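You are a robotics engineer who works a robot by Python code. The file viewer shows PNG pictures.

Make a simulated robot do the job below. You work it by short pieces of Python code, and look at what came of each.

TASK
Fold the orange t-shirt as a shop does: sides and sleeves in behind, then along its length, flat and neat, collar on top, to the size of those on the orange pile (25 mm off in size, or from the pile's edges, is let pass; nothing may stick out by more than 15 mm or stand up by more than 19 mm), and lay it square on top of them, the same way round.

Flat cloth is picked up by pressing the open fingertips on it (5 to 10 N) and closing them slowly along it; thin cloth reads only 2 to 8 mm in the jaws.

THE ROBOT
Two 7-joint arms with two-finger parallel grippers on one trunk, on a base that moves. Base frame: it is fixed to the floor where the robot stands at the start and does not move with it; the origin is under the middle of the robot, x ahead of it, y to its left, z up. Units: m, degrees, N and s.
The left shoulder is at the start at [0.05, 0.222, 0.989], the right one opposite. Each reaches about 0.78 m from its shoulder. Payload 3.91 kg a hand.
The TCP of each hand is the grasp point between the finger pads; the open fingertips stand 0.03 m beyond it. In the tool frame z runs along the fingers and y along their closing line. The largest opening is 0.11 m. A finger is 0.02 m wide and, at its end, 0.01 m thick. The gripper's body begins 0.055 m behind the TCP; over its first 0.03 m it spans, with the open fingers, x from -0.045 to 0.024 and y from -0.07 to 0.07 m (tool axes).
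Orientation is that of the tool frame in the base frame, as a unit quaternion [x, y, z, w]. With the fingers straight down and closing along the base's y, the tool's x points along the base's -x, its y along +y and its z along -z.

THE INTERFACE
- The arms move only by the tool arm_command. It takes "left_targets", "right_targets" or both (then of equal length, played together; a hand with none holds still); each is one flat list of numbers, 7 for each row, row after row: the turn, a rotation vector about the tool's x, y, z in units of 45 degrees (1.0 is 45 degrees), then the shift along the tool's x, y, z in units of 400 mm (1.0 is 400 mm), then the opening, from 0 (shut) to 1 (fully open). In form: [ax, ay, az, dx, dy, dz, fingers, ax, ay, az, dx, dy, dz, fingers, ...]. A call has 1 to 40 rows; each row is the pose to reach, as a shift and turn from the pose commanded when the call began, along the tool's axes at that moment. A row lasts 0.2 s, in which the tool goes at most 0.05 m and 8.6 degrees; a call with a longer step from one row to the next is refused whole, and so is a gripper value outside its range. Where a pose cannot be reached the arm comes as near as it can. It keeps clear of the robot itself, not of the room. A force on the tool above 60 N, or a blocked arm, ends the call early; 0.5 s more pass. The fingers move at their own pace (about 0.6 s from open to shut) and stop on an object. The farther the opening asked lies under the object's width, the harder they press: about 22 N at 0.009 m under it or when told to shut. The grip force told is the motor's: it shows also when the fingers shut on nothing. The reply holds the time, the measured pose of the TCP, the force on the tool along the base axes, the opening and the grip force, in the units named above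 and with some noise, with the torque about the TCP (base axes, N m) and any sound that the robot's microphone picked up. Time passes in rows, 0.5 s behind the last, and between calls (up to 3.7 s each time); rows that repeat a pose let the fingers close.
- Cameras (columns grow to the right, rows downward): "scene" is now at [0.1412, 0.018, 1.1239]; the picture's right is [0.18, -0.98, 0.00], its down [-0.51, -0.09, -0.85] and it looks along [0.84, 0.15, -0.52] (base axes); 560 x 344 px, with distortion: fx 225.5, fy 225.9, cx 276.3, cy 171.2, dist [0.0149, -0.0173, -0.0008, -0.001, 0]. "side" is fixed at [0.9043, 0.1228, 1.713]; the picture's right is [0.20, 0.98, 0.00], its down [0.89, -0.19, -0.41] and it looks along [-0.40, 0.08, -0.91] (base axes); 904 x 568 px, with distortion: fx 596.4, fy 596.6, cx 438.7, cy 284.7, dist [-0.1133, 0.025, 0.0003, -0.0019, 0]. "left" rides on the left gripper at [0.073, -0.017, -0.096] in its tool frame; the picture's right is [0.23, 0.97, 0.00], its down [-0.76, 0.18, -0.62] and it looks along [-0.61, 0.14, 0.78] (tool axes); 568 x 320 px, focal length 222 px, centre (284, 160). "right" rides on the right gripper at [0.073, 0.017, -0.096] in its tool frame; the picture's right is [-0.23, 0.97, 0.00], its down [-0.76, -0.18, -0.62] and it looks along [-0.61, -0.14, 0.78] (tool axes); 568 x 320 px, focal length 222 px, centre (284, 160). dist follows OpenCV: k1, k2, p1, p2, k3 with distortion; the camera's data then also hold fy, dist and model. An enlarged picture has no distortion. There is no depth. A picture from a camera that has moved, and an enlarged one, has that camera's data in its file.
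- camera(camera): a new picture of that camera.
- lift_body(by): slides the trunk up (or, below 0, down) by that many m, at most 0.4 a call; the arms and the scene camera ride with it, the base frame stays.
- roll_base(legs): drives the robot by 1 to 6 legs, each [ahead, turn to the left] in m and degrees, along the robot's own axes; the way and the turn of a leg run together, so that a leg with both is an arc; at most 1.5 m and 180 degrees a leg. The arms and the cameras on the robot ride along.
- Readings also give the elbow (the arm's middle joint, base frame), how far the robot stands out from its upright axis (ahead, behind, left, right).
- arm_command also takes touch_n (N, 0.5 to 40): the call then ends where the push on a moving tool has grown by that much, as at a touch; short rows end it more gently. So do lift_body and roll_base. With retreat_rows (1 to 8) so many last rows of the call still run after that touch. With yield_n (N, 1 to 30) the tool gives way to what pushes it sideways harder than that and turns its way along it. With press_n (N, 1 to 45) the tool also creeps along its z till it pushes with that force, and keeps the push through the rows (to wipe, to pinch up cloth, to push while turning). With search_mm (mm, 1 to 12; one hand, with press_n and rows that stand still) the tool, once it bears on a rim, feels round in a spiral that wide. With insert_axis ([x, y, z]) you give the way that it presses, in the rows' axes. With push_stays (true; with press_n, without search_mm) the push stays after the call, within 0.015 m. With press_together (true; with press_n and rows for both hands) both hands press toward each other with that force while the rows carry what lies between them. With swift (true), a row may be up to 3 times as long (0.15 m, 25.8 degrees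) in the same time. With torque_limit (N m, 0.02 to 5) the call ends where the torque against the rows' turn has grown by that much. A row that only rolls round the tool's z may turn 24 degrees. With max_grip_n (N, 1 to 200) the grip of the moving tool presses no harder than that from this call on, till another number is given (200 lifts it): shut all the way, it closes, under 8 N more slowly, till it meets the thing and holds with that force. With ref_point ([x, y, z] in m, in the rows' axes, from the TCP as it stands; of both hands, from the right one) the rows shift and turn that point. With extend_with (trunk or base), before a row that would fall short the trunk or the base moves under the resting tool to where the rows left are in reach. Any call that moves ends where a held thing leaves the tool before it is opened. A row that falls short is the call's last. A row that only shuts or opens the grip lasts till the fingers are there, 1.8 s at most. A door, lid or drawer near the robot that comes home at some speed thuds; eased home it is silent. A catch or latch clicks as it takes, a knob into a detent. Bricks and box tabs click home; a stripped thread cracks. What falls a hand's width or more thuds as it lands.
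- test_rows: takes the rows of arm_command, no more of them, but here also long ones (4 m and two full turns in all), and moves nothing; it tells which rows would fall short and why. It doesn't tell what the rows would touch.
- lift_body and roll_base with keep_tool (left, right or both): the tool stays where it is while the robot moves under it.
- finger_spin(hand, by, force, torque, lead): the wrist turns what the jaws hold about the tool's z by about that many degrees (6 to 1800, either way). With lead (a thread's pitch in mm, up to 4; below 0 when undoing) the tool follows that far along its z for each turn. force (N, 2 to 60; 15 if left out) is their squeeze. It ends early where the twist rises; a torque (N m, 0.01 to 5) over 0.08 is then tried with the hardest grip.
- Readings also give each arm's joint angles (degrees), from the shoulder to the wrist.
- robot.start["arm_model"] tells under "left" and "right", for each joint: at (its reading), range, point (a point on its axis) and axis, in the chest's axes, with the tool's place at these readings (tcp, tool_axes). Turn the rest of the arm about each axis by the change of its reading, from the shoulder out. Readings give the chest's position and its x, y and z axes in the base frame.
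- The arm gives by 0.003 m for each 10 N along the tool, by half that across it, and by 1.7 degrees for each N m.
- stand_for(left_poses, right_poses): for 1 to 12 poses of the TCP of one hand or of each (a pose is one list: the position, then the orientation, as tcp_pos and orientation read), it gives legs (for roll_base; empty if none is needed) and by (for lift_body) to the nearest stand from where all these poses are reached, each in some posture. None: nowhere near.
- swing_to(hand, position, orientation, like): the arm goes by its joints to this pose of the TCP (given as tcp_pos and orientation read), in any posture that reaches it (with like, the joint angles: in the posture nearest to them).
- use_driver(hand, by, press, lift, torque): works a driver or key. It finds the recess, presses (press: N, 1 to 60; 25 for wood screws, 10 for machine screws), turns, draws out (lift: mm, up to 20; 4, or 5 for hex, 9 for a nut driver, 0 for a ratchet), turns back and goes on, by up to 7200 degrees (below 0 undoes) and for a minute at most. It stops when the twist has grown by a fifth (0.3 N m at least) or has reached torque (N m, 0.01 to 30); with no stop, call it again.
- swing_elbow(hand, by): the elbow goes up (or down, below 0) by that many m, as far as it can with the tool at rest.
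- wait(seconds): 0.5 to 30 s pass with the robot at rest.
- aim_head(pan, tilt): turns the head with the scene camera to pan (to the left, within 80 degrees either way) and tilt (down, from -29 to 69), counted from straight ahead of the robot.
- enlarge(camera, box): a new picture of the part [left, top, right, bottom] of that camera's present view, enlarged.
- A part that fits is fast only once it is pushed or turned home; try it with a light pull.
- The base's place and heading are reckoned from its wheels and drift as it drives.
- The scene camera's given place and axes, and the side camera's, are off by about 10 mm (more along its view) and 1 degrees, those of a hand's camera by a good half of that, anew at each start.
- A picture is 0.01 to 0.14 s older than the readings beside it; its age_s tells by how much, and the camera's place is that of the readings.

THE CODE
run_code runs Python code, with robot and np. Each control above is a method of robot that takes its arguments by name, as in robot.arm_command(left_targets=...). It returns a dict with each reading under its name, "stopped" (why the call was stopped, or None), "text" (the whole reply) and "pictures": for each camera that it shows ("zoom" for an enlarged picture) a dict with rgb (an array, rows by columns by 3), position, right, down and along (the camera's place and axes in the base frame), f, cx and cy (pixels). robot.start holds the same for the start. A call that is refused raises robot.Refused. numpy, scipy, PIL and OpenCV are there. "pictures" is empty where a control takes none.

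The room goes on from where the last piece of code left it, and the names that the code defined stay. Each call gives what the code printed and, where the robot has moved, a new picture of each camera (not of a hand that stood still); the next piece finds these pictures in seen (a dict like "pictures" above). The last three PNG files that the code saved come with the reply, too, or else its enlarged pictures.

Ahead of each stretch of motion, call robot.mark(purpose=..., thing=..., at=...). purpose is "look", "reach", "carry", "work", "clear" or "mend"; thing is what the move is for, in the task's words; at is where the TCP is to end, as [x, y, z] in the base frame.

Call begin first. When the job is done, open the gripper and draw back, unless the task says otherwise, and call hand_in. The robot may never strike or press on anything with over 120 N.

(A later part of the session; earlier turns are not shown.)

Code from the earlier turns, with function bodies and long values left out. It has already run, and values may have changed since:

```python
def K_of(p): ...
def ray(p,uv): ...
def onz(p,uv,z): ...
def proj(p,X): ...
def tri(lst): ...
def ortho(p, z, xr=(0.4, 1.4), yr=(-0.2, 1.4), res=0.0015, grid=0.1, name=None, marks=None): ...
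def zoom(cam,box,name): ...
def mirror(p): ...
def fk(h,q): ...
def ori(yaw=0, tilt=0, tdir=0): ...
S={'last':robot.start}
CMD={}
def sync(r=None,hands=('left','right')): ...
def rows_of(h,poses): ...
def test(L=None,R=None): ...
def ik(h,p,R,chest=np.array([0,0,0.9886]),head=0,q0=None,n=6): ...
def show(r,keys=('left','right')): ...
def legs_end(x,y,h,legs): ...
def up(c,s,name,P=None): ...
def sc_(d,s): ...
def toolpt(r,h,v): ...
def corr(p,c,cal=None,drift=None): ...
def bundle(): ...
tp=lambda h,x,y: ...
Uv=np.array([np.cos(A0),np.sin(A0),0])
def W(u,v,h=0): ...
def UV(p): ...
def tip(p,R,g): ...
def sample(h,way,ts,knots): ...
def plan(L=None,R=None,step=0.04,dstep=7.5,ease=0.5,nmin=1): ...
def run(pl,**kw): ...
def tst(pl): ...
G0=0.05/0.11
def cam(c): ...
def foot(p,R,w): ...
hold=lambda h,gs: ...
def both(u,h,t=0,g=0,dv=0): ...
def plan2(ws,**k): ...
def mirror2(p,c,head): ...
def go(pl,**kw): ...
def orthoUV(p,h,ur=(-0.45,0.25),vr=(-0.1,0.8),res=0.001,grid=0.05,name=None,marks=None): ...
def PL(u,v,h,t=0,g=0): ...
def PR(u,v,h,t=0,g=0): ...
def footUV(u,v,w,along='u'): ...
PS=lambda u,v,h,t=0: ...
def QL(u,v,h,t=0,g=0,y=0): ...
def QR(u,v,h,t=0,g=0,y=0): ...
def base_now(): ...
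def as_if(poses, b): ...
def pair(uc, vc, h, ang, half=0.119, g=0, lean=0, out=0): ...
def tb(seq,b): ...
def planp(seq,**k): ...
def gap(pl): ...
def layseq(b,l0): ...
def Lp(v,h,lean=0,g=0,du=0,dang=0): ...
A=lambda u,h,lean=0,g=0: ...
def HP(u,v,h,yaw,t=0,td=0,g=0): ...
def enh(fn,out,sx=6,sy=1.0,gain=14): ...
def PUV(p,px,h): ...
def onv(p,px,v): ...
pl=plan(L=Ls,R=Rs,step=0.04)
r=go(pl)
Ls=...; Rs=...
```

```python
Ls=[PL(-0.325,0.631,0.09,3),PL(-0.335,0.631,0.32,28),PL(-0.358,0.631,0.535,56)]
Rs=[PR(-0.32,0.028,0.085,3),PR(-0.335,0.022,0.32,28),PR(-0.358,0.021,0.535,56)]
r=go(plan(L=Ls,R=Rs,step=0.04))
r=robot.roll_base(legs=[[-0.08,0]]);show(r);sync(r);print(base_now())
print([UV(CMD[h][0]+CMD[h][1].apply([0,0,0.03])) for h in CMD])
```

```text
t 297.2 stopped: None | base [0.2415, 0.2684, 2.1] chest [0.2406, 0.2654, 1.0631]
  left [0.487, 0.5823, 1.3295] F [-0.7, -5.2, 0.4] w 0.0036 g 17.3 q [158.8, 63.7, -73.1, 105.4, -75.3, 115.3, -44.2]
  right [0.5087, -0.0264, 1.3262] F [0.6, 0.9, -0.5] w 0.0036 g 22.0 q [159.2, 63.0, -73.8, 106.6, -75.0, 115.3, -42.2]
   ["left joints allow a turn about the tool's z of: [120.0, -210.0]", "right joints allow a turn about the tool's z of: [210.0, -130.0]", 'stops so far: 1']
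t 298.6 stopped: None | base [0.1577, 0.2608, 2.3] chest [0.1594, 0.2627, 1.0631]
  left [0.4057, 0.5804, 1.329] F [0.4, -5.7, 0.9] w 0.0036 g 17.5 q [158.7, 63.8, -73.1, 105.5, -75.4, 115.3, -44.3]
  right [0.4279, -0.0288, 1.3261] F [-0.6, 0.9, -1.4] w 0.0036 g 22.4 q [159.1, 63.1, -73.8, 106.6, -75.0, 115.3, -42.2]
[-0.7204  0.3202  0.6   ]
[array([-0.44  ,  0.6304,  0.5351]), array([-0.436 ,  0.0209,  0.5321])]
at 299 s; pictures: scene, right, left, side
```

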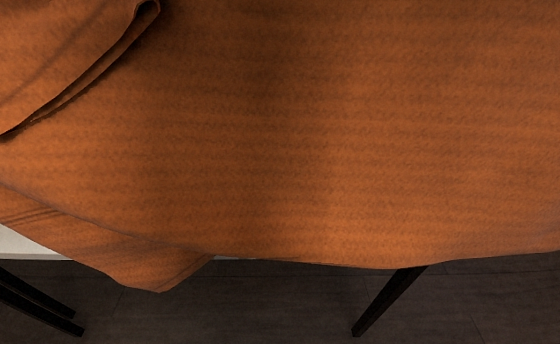

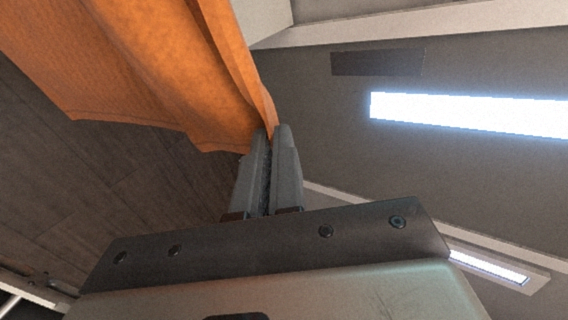

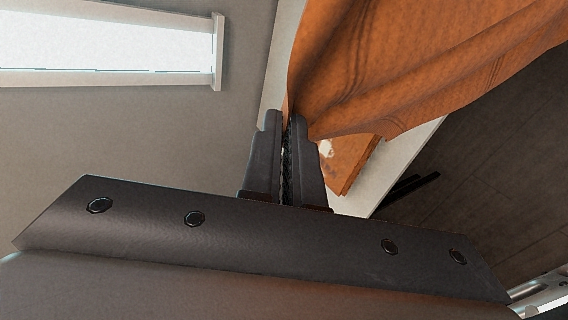

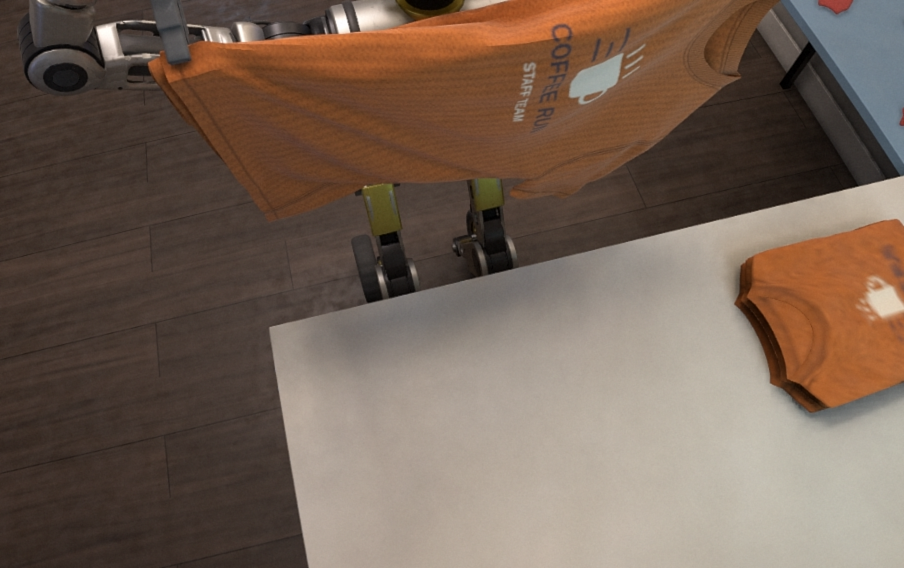

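```python
ps=cam('side')
def onu(p,px,u):
    d=ray(p,px)[0];o=np.array(p['position']);t=(u-UV(o)[0])/(d@Uv);return np.round(UV(o+d*t),3)
for n,px in[('hem corner',(275,221)),('hem top',(150,65)),('fingertip R',(180,62)),('armpit',(510,182)),('cuff low',(512,196)),('cuff tip',(572,196)),('collar far',(741,77)),('STAFF S',(529,63)),('TEAM M',(517,122))]:
    print(n,onu(ps,px,-0.44),onu(ps,px,-0.42))
z=zoom('side',[120,0,800,260],'z1.png')
```

```text
hem corner [-0.44   0.034  0.218] [-0.42  0.04  0.25]
hem top [-0.44  -0.007  0.53 ] [-0.42   0.     0.548]
fingertip R [-0.44   0.02   0.526] [-0.42   0.026  0.544]
armpit [-0.44   0.38   0.185] [-0.42   0.37   0.218]
cuff low [-0.44   0.387  0.143] [-0.42   0.377  0.178]
cuff tip [-0.44   0.496  0.102] [-0.42   0.481  0.138]
collar far [-0.44   0.699  0.333] [-0.42   0.675  0.36 ]
STAFF S [-0.44   0.376  0.43 ] [-0.42   0.366  0.452]
TEAM M [-0.44   0.374  0.326] [-0.42   0.364  0.353]
at 302 s; pictures: z1.png
```

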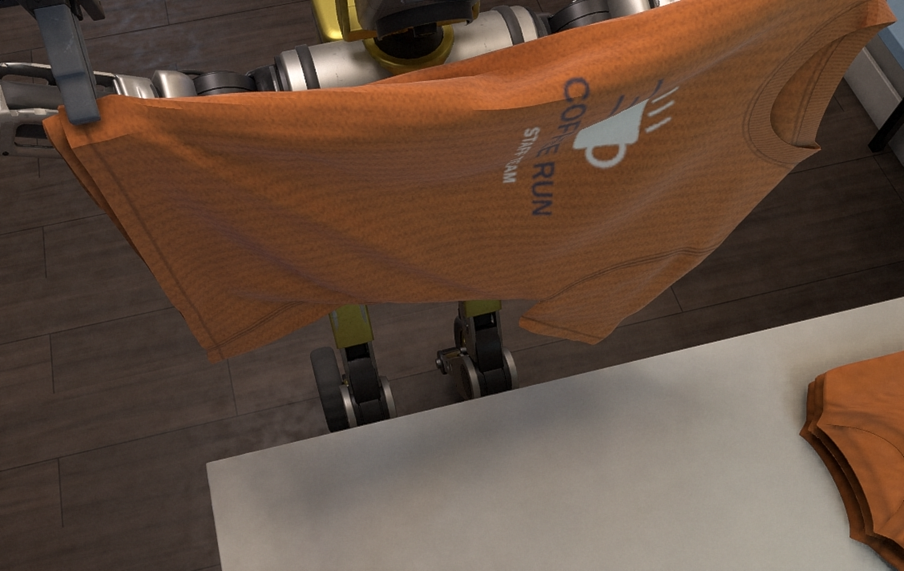

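```python
robot.mark(purpose='work',thing='orange t-shirt',at=list(W(0.004,0.631,0.29)))
ws=[both(-0.445,0.42,42),both(-0.435,0.315,25),both(-0.36,0.285,22),both(-0.2,0.278,22),both(-0.06,0.27,30),both(0.004,0.268,43)]
r=go(plan2(ws,step=0.035))
pc=cam('scene')
o=orthoUV(pc,0.005,ur=(-0.42,0.05),vr=(-0.05,0.8),res=0.0008,grid=0.05,name='o2.png')
z=zoom('scene',[110,60,470,290],'z1.png')
```

```text
t 307.5 stopped: None | base [0.1572, 0.2608, 2.3] chest [0.1591, 0.2628, 1.063]
  left [0.8541, 0.5948, 1.0671] F [1.1, -3.5, 0.3] w 0.0036 g 16.9 q [107.5, 31.8, -95.8, 46.9, -92.9, 61.2, -73.3]
  right [0.8714, -0.0148, 1.0665] F [-2.3, 0.6, -0.8] w 0.0036 g 22.1 q [108.3, 33.1, -97.3, 50.3, -93.6, 61.0, -70.1]
   ["left joints allow a turn about the tool's z of: [100.0, -240.0]", "right joints allow a turn about the tool's z of: [240.0, -100.0]", 'stops so far: 1']
at 308 s; pictures: scene, right, left, side, o2.png, z1.png
```

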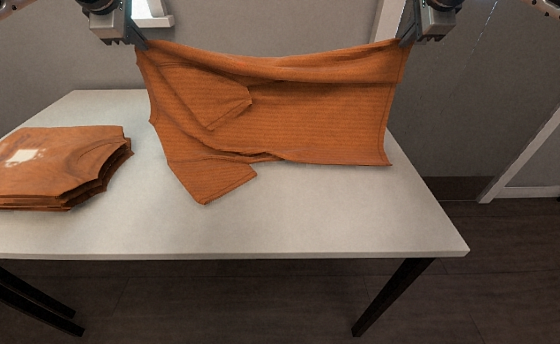

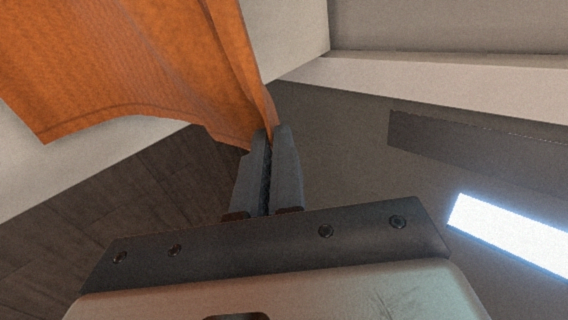

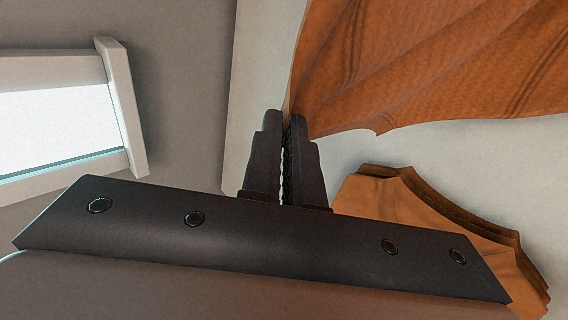

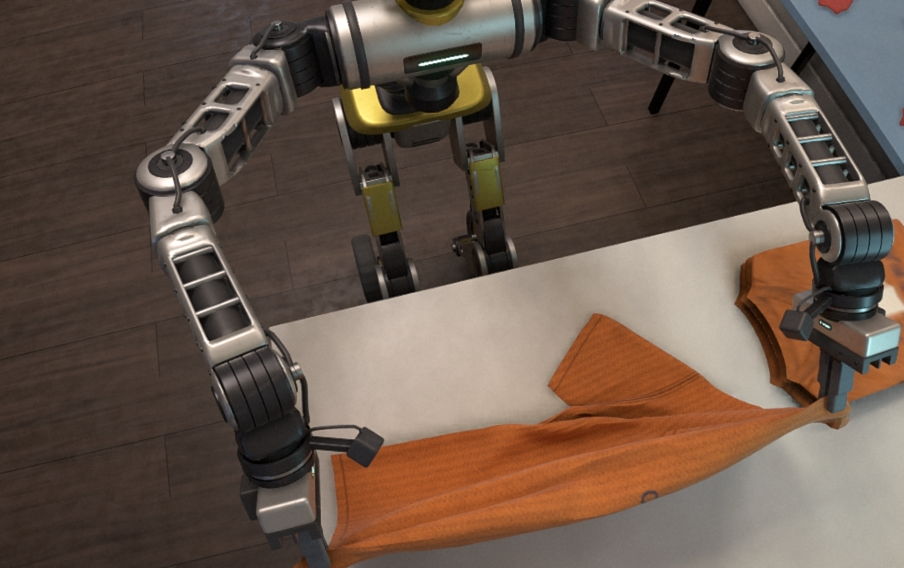

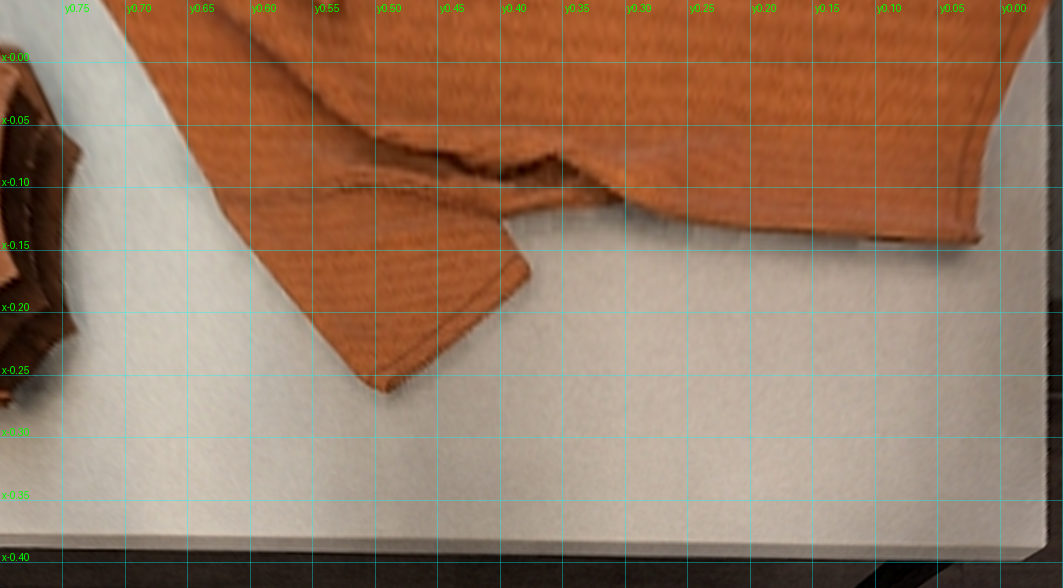

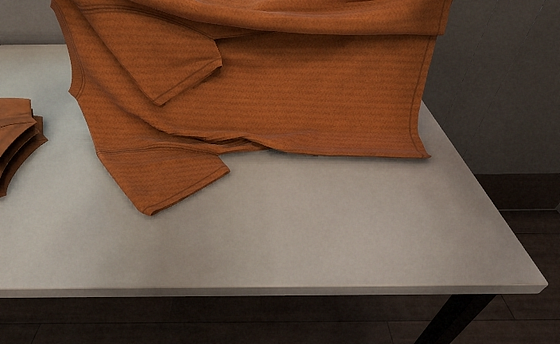

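```python
vL,vR=0.637,0.015
r=go(plan2([both(0.012,0.27,44)],step=0.006))
pc=cam('scene')
o=orthoUV(pc,0.005,ur=(-0.42,0.05),vr=(-0.05,0.8),res=0.0008,grid=0.05,name='o2.png')
z=zoom('scene',[110,20,450,230],'z1.png')
```

```text
t 310.2 stopped: None | base [0.1572, 0.2608, 2.3] chest [0.1592, 0.2628, 1.063]
  left [0.8613, 0.6016, 1.0689] F [0.1, -4.8, -0.1] w 0.0036 g 17.0 q [107.0, 30.9, -95.4, 44.0, -92.8, 59.8, -75.5]
  right [0.8799, -0.021, 1.0682] F [-1.9, 1.5, -0.6] w 0.0036 g 22.1 q [107.7, 32.0, -96.6, 46.8, -93.1, 59.8, -72.7]
   ["left joints allow a turn about the tool's z of: [90.0, -240.0]", "right joints allow a turn about the tool's z of: [240.0, -100.0]", 'stops so far: 1']
at 311 s; pictures: scene, right, left, side, o2.png, z1.png
```

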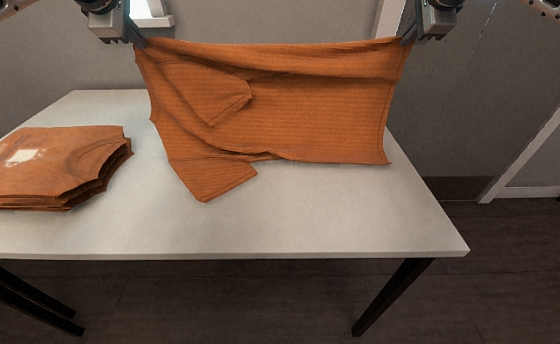

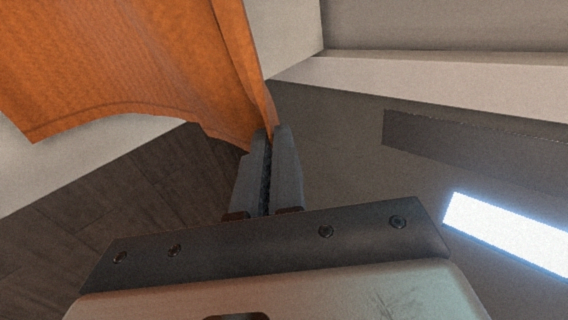

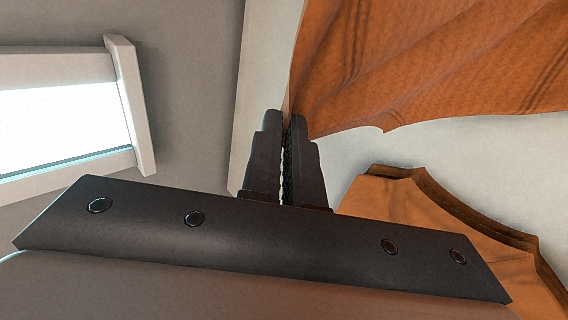

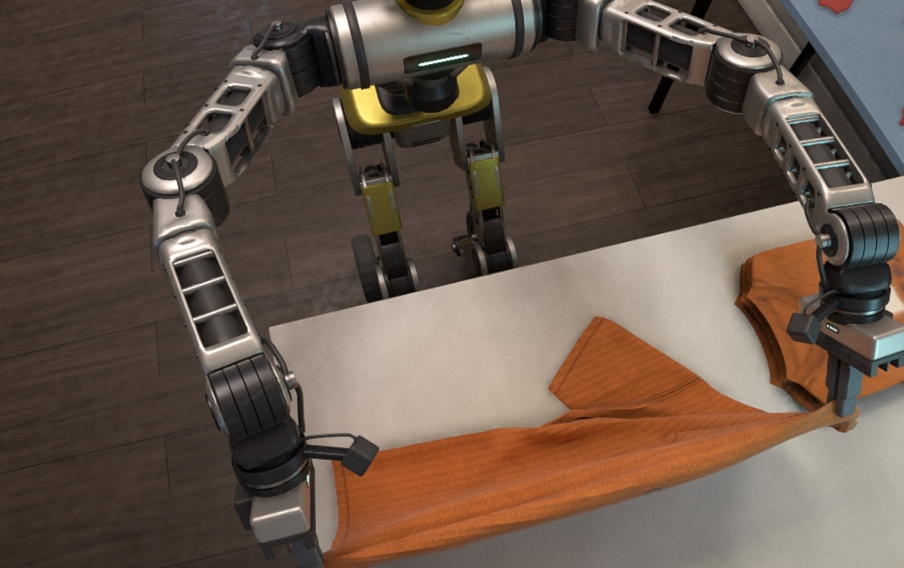

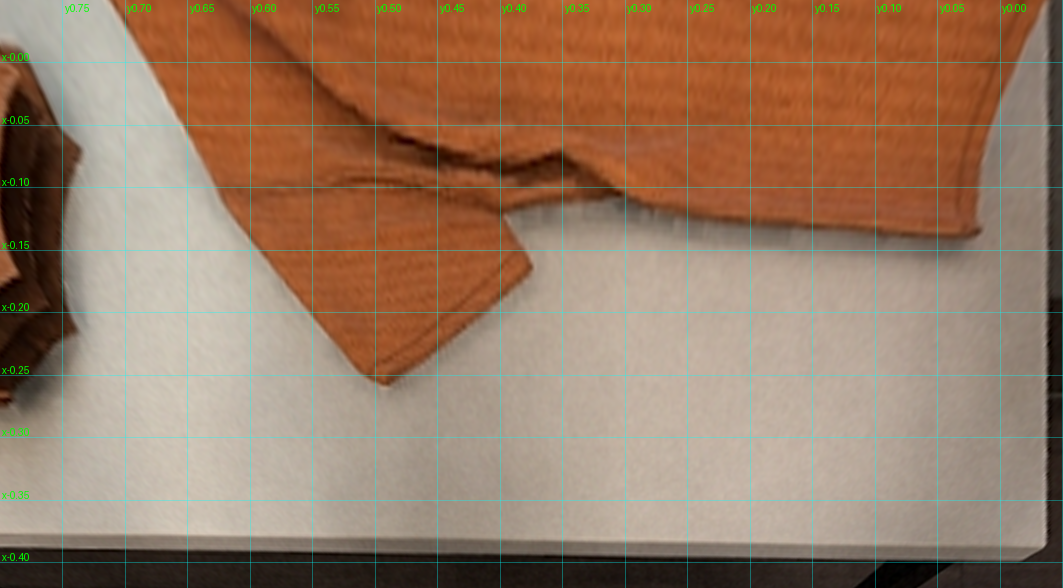

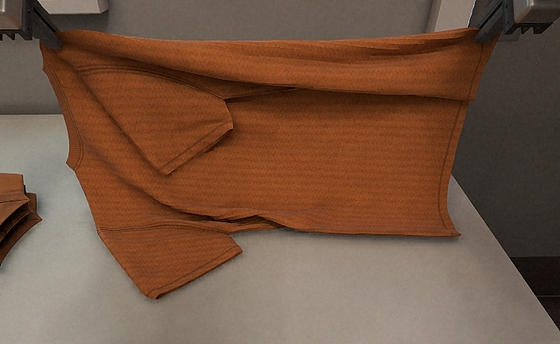

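```python
z=zoom('scene',[190,125,310,195],'z1.png')
z=zoom('side',[490,340,760,500],'z2.png')
z=zoom('scene',[215,45,415,125],'z3.png')
```

```text
at 311 s; pictures: z1.png, z2.png, z3.png
```

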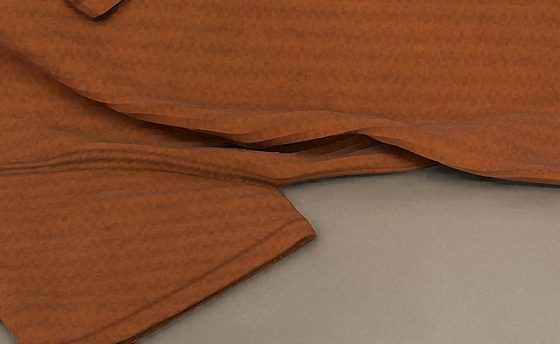

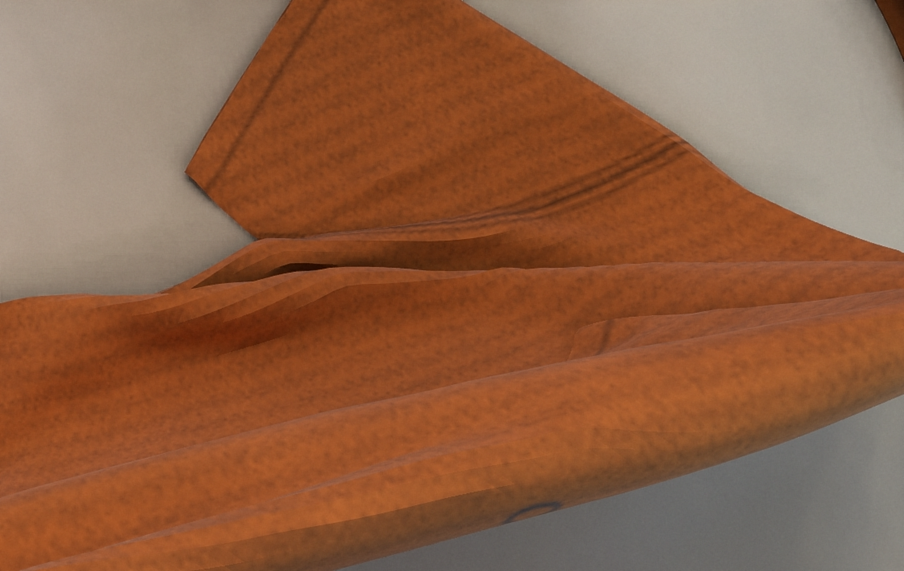

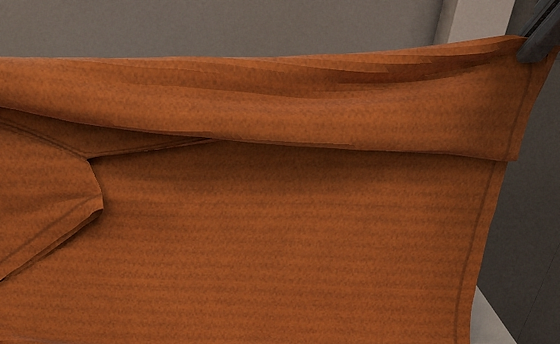

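```python
vL,vR=0.638,0.014
robot.mark(purpose='work',thing='orange t-shirt',at=list(W(-0.225,0.638,0.16)))
ws=[both(-0.04,0.248,38),both(-0.09,0.235,31),both(-0.14,0.208,25),both(-0.185,0.17,20),both(-0.225,0.125,16)]
r=go(plan2(ws,step=0.025))
pz3=corr(zoom('side',[290,290,790,568],'z3.png'),'side')
o=orthoUV(pz3,0.008,ur=(-0.36,0.05),vr=(-0.05,0.8),res=0.0008,grid=0.05,name='o2.png')
```

```text
t 313.7 stopped: None | base [0.1572, 0.2608, 2.3] chest [0.1592, 0.2628, 1.0632]
  left [0.6373, 0.5957, 0.9314] F [0.2, -3.2, 0.8] w 0.0036 g 17.2 q [110.3, 62.3, -106.4, 101.6, -90.8, 77.0, -51.0]
  right [0.6555, -0.0287, 0.931] F [0.3, 1.5, 0.2] w 0.0036 g 22.3 q [110.7, 62.4, -106.7, 103.0, -90.6, 77.1, -49.2]
   ["left joints allow a turn about the tool's z of: [120.0, -220.0]", "right joints allow a turn about the tool's z of: [220.0, -120.0]", 'stops so far: 1']
at 314 s; pictures: scene, right, left, side, z3.png, o2.png
```

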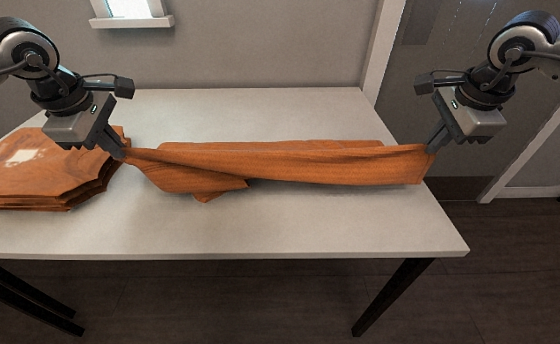

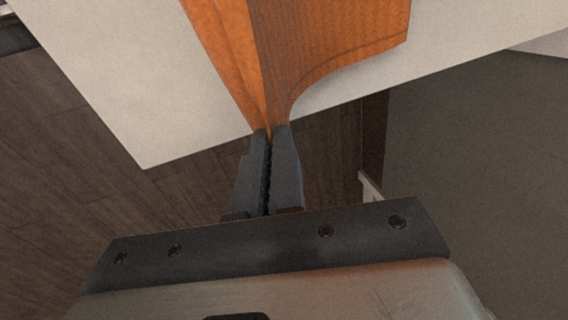

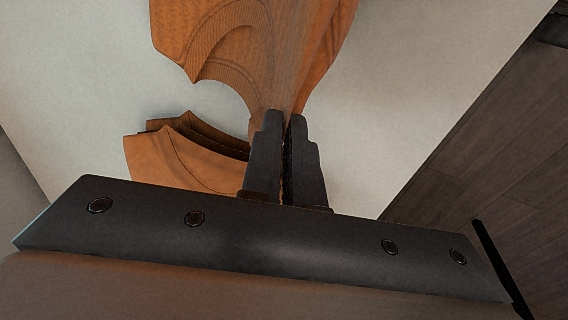

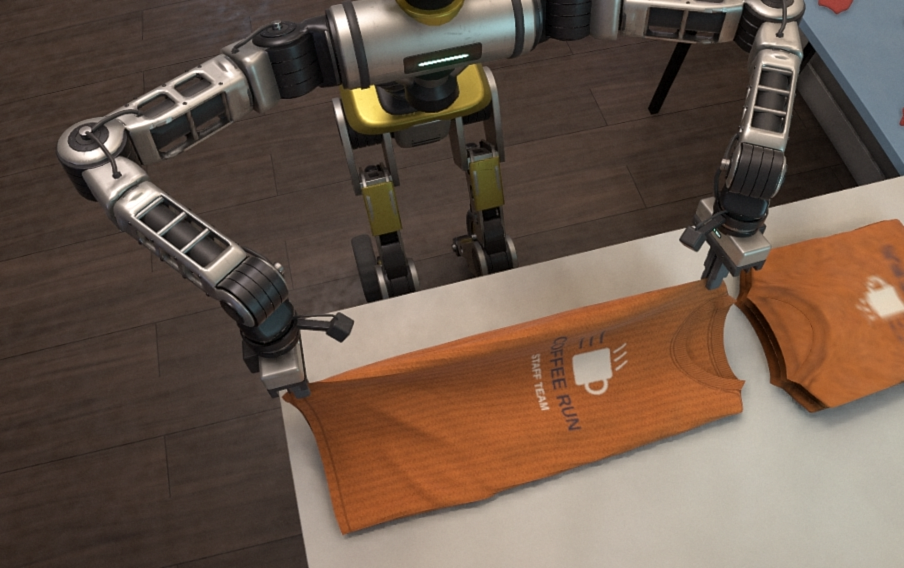

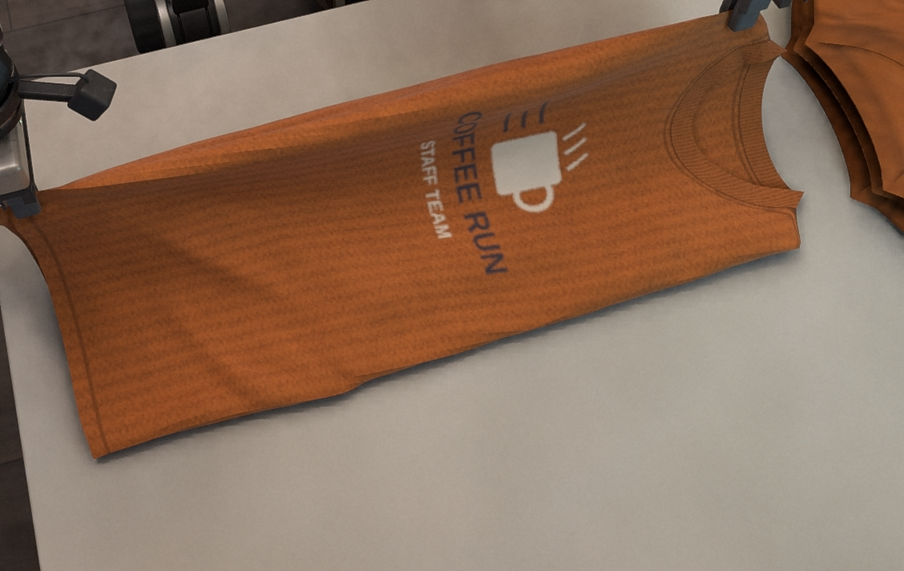

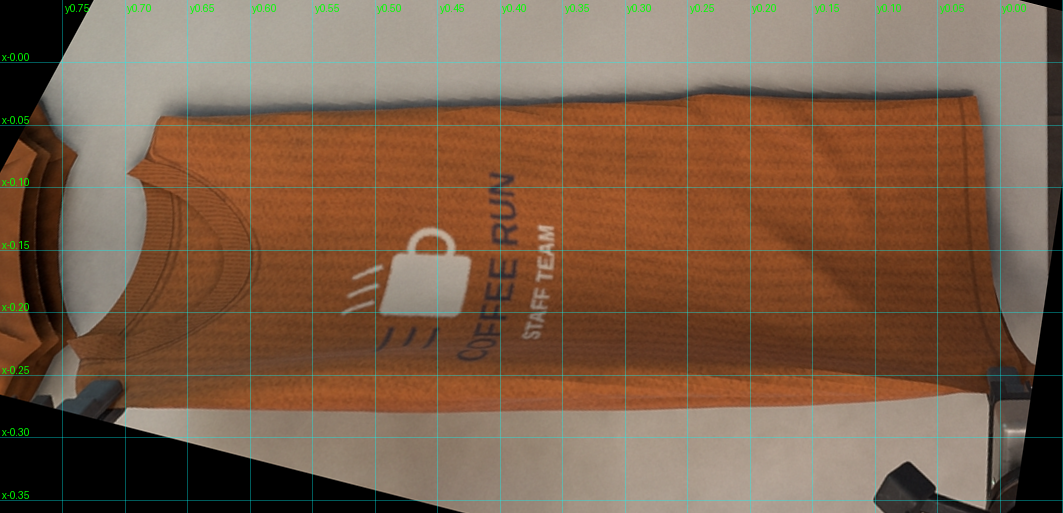

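```python
robot.mark(purpose='work',thing='orange t-shirt',at=list(W(-0.305,0.638,0.11)))
Ls=[PL(-0.268,vL,0.107,14),PL(-0.305,vL,0.085,13)]
Rs=[PR(-0.262,vR,0.097,14),PR(-0.297,vR,0.065,13)]
r=go(plan(L=Ls,R=Rs,step=0.02))
pz3=corr(zoom('side',[290,250,790,560],'z3.png'),'side')
o=orthoUV(pz3,0.008,ur=(-0.38,0.03),vr=(-0.05,0.8),res=0.0008,grid=0.05,name='o2.png')
```

```text
t 315.2 stopped: None | base [0.1572, 0.2608, 2.3] chest [0.1591, 0.2627, 1.0632]
  left [0.5588, 0.5932, 0.8915] F [0.6, -3.0, 1.0] w 0.0036 g 17.2 q [107.9, 73.8, -107.7, 119.1, -95.3, 77.7, -44.6]
  right [0.5844, -0.0315, 0.8713] F [0.7, 2.8, 0.2] w 0.0036 g 22.3 q [105.9, 72.3, -109.6, 118.8, -97.7, 74.7, -42.2]
   ["left joints allow a turn about the tool's z of: [120.0, -210.0]", "right joints allow a turn about the tool's z of: [210.0, -130.0]", 'stops so far: 1']
at 315 s; pictures: scene, right, left, side, z3.png, o2.png
```

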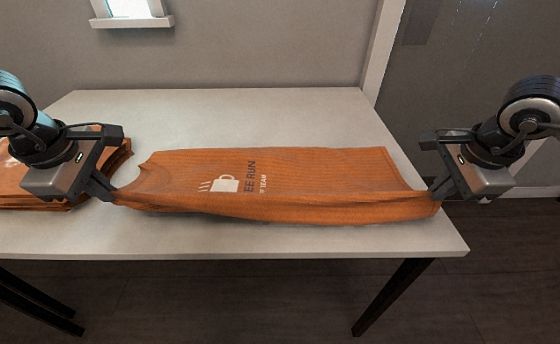

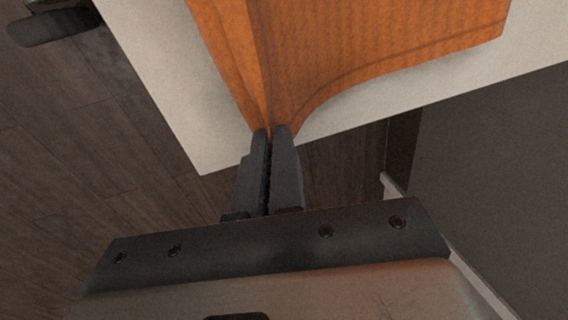

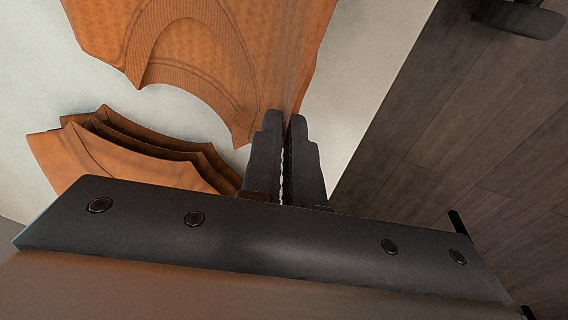

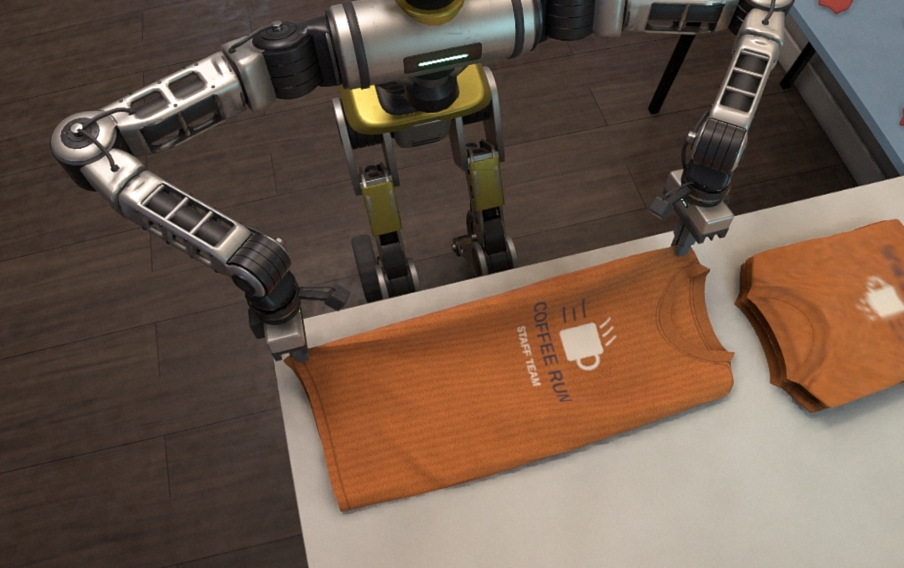

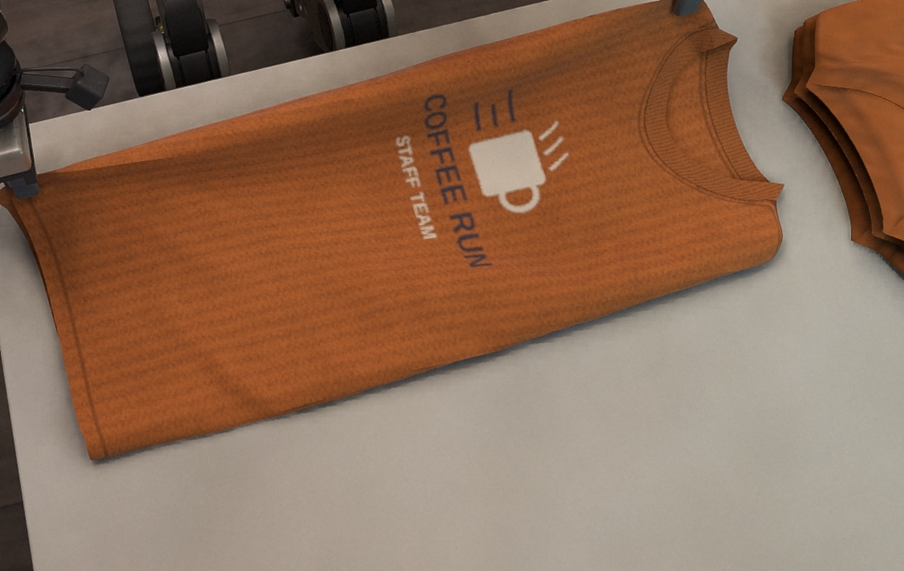

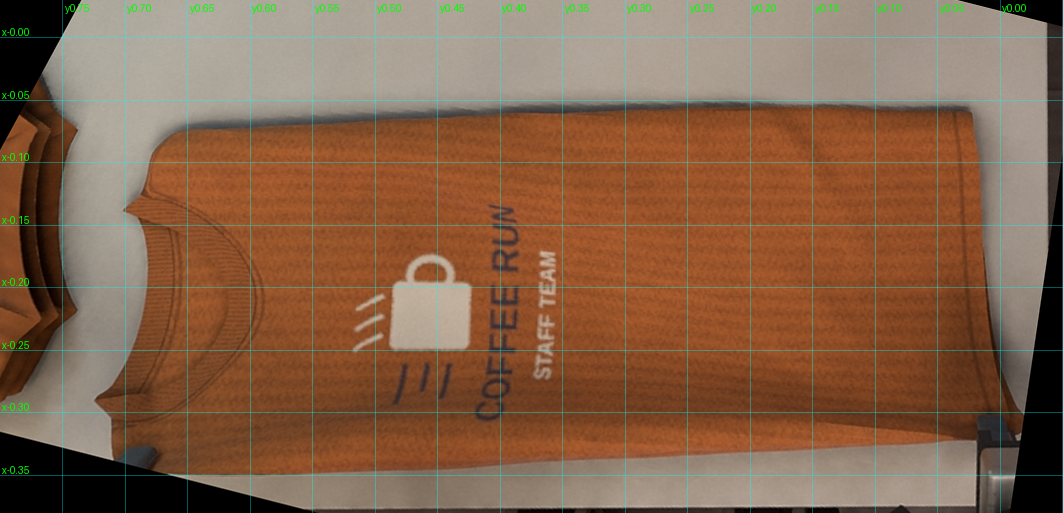

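```python
robot.mark(purpose='work',thing='orange t-shirt',at=list(W(-0.345,0.638,0.045)))
Ls=[PL(-0.322,vL,0.05,16),PL(-0.338,vL,0.027,18),PL(-0.348,vL,0.017,18)]
Rs=[PR(-0.313,vR,0.04,16),PR(-0.328,vR,0.024,18),PR(-0.337,vR,0.017,18)]
r=go(plan(L=Ls,R=Rs,step=0.015))
pz3=corr(zoom('side',[290,230,790,540],'z3.png'),'side')
o=orthoUV(pz3,0.008,ur=(-0.40,0.0),vr=(-0.05,0.8),res=0.0008,grid=0.05,name='o2.png')
z=zoom('scene',[90,130,450,260],'z1.png')
```

```text
t 317.4 stopped: None | base [0.1572, 0.2608, 2.3] chest [0.159, 0.2627, 1.0632]
  left [0.5134, 0.5915, 0.823] F [-0.2, -2.8, 0.5] w 0.0036 g 17.3 q [98.5, 82.6, -112.8, 130.9, -113.4, 67.0, -37.0]
  right [0.5426, -0.0322, 0.8225] F [0.9, 0.1, 1.1] w 0.0036 g 21.9 q [99.1, 80.1, -113.4, 129.9, -113.1, 67.1, -34.8]
   ["left joints allow a turn about the tool's z of: [130.0, -210.0]", "right joints allow a turn about the tool's z of: [200.0, -140.0]", 'stops so far: 1']
at 317 s; pictures: scene, right, left, side, z3.png, o2.png, z1.png
```

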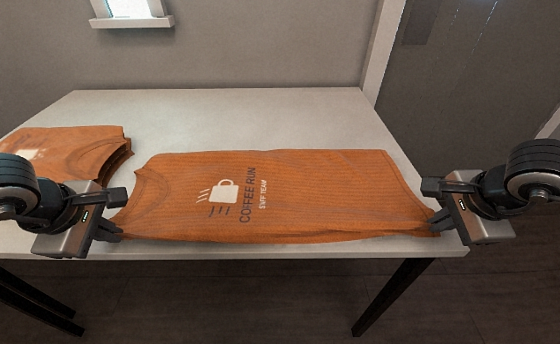

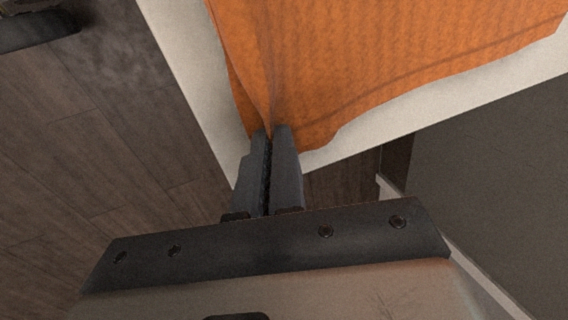

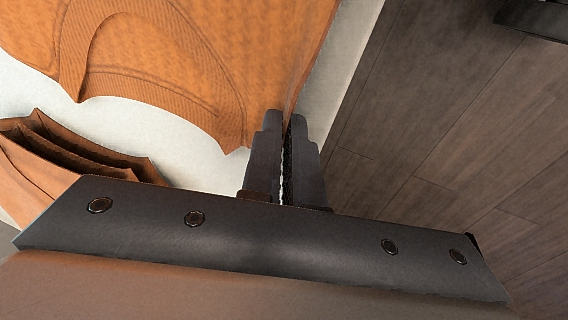

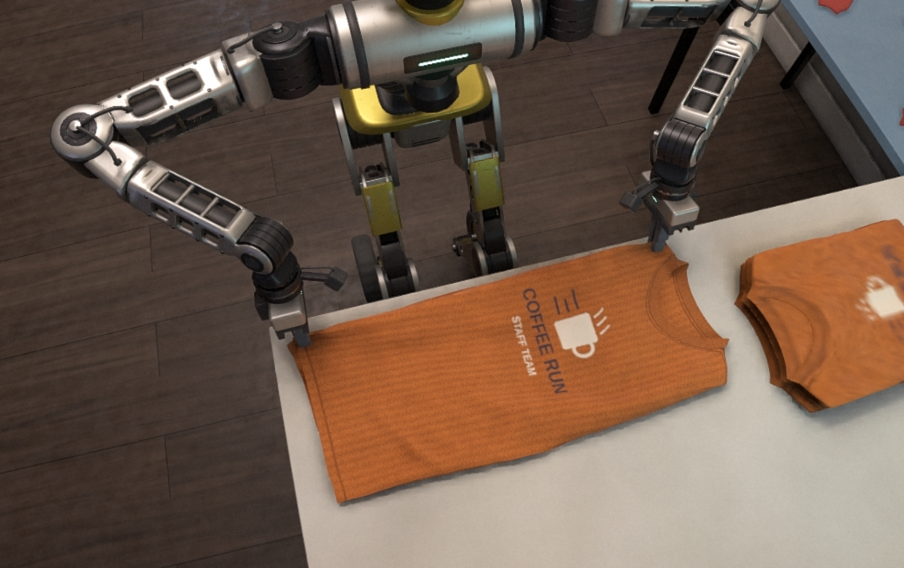

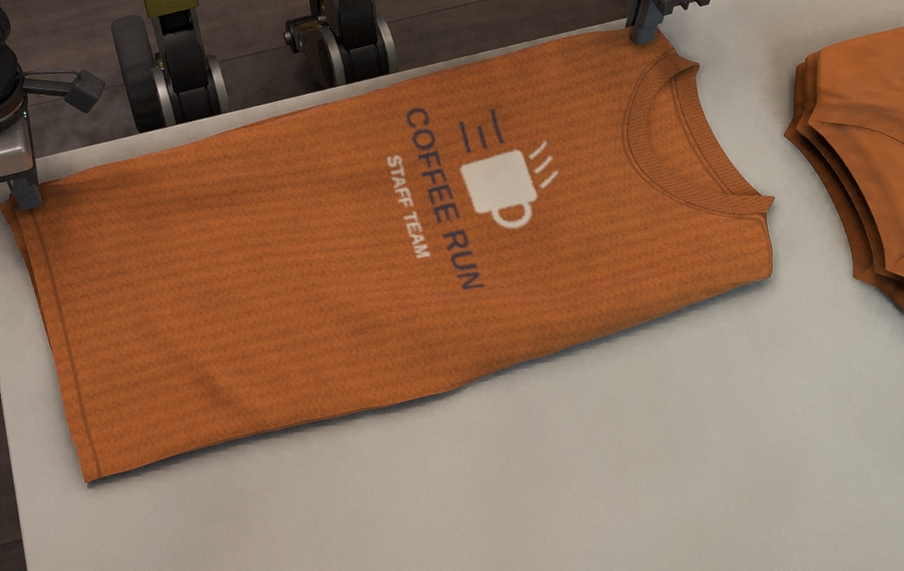

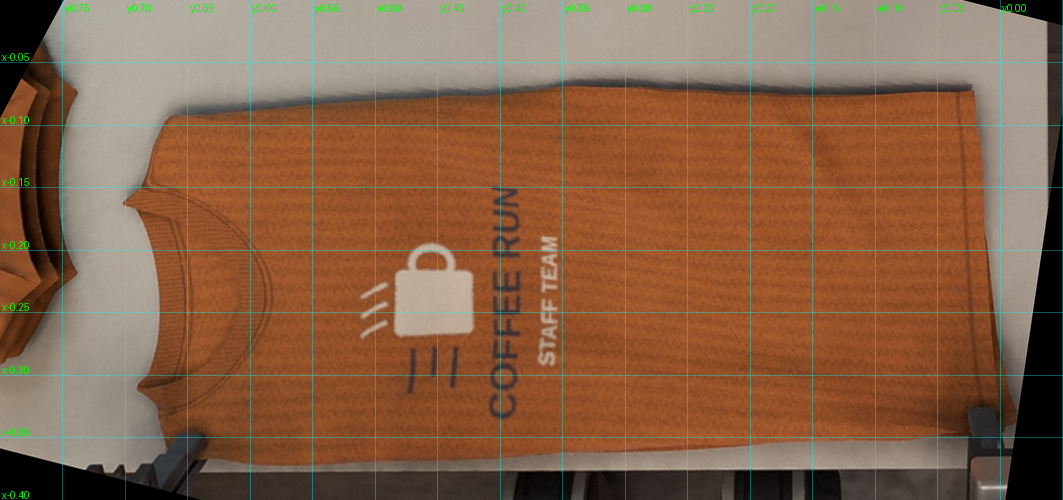

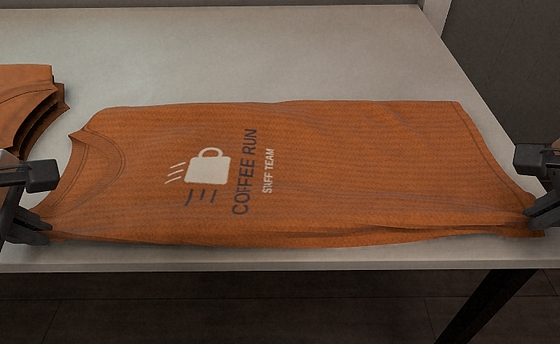

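```python
robot.mark(purpose='mend',thing='orange t-shirt',at=list(W(-0.245,0.638,0.14)))
ws=[both(-0.315,0.06,16),both(-0.27,0.125,17),both(-0.21,0.19,21),both(-0.135,0.235,27),both(-0.06,0.252,34),both(-0.015,0.248,39)]
r=go(plan2(ws,step=0.035))
z=zoom('scene',[110,20,450,230],'z1.png')
pc=cam('scene')
o=orthoUV(pc,0.005,ur=(-0.42,0.05),vr=(-0.05,0.8),res=0.0008,grid=0.05,name='o2.png')
```

```text
t 320.5 stopped: None | base [0.1572, 0.2608, 2.3] chest [0.159, 0.2627, 1.0631]
  left [0.837, 0.6009, 1.0485] F [0.1, -4.6, -0.6] w 0.0036 g 17.4 q [107.4, 34.9, -97.1, 51.6, -92.0, 63.7, -72.3]
  right [0.8549, -0.0223, 1.0476] F [-0.5, 1.2, -0.7] w 0.0036 g 21.3 q [108.6, 35.6, -99.3, 53.9, -91.5, 63.6, -69.6]
   ["left joints allow a turn about the tool's z of: [100.0, -240.0]", "right joints allow a turn about the tool's z of: [240.0, -100.0]", 'stops so far: 1']
at 321 s; pictures: scene, right, left, side, z1.png, o2.png
```

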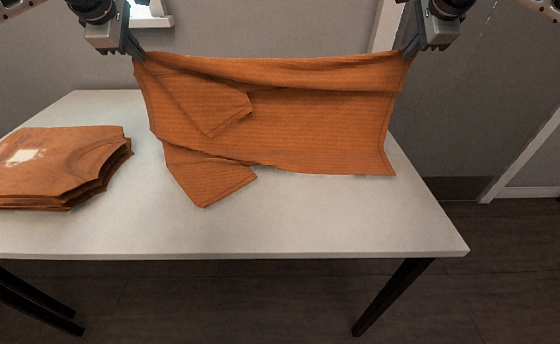

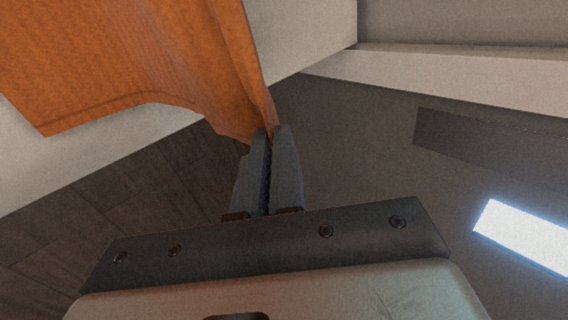

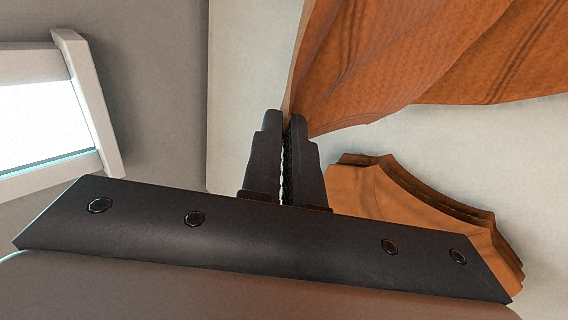

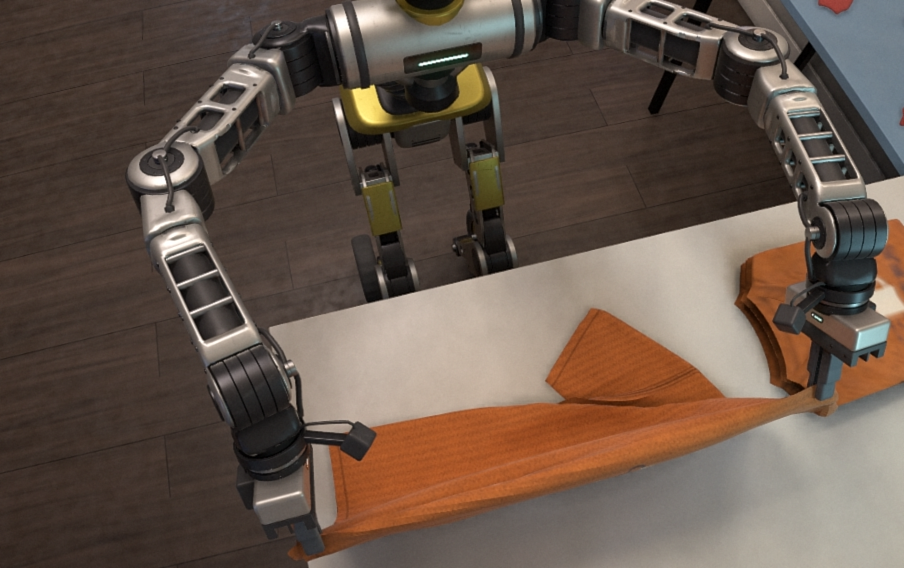

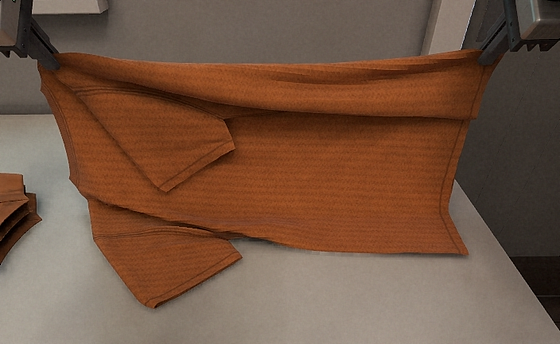

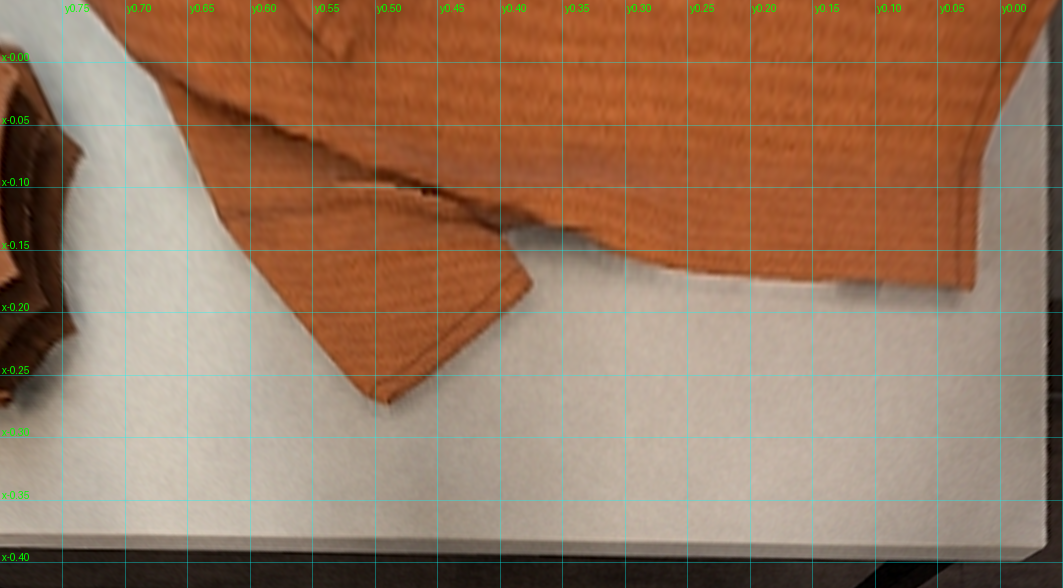

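```python
robot.mark(purpose='work',thing='orange t-shirt',at=list(W(-0.245,0.638,0.14)))
ws=[both(-0.04,0.242,37),both(-0.07,0.232,34),both(-0.119,0.218,28),both(-0.169,0.19,23),both(-0.21,0.155,19),both(-0.243,0.12,16)]
r=go(plan2(ws,step=0.028))
pz3=corr(zoom('side',[290,290,790,568],'z3.png'),'side')
o=orthoUV(pz3,0.008,ur=(-0.36,0.05),vr=(-0.05,0.8),res=0.0008,grid=0.05,name='o2.png')
```

```text
t 323.1 stopped: None | base [0.1572, 0.2608, 2.3] chest [0.1591, 0.2627, 1.0631]
  left [0.6189, 0.5946, 0.9264] F [0.7, -3.2, 1.2] w 0.0036 g 17.2 q [108.7, 65.4, -104.4, 106.4, -92.5, 78.1, -49.2]
  right [0.637, -0.029, 0.925] F [-0.1, 0.8, -0.2] w 0.0036 g 22.4 q [110.2, 65.2, -106.2, 107.7, -92.1, 77.8, -47.1]
   ["left joints allow a turn about the tool's z of: [120.0, -220.0]", "right joints allow a turn about the tool's z of: [220.0, -120.0]", 'stops so far: 1']
at 323 s; pictures: scene, right, left, side, z3.png, o2.png
```

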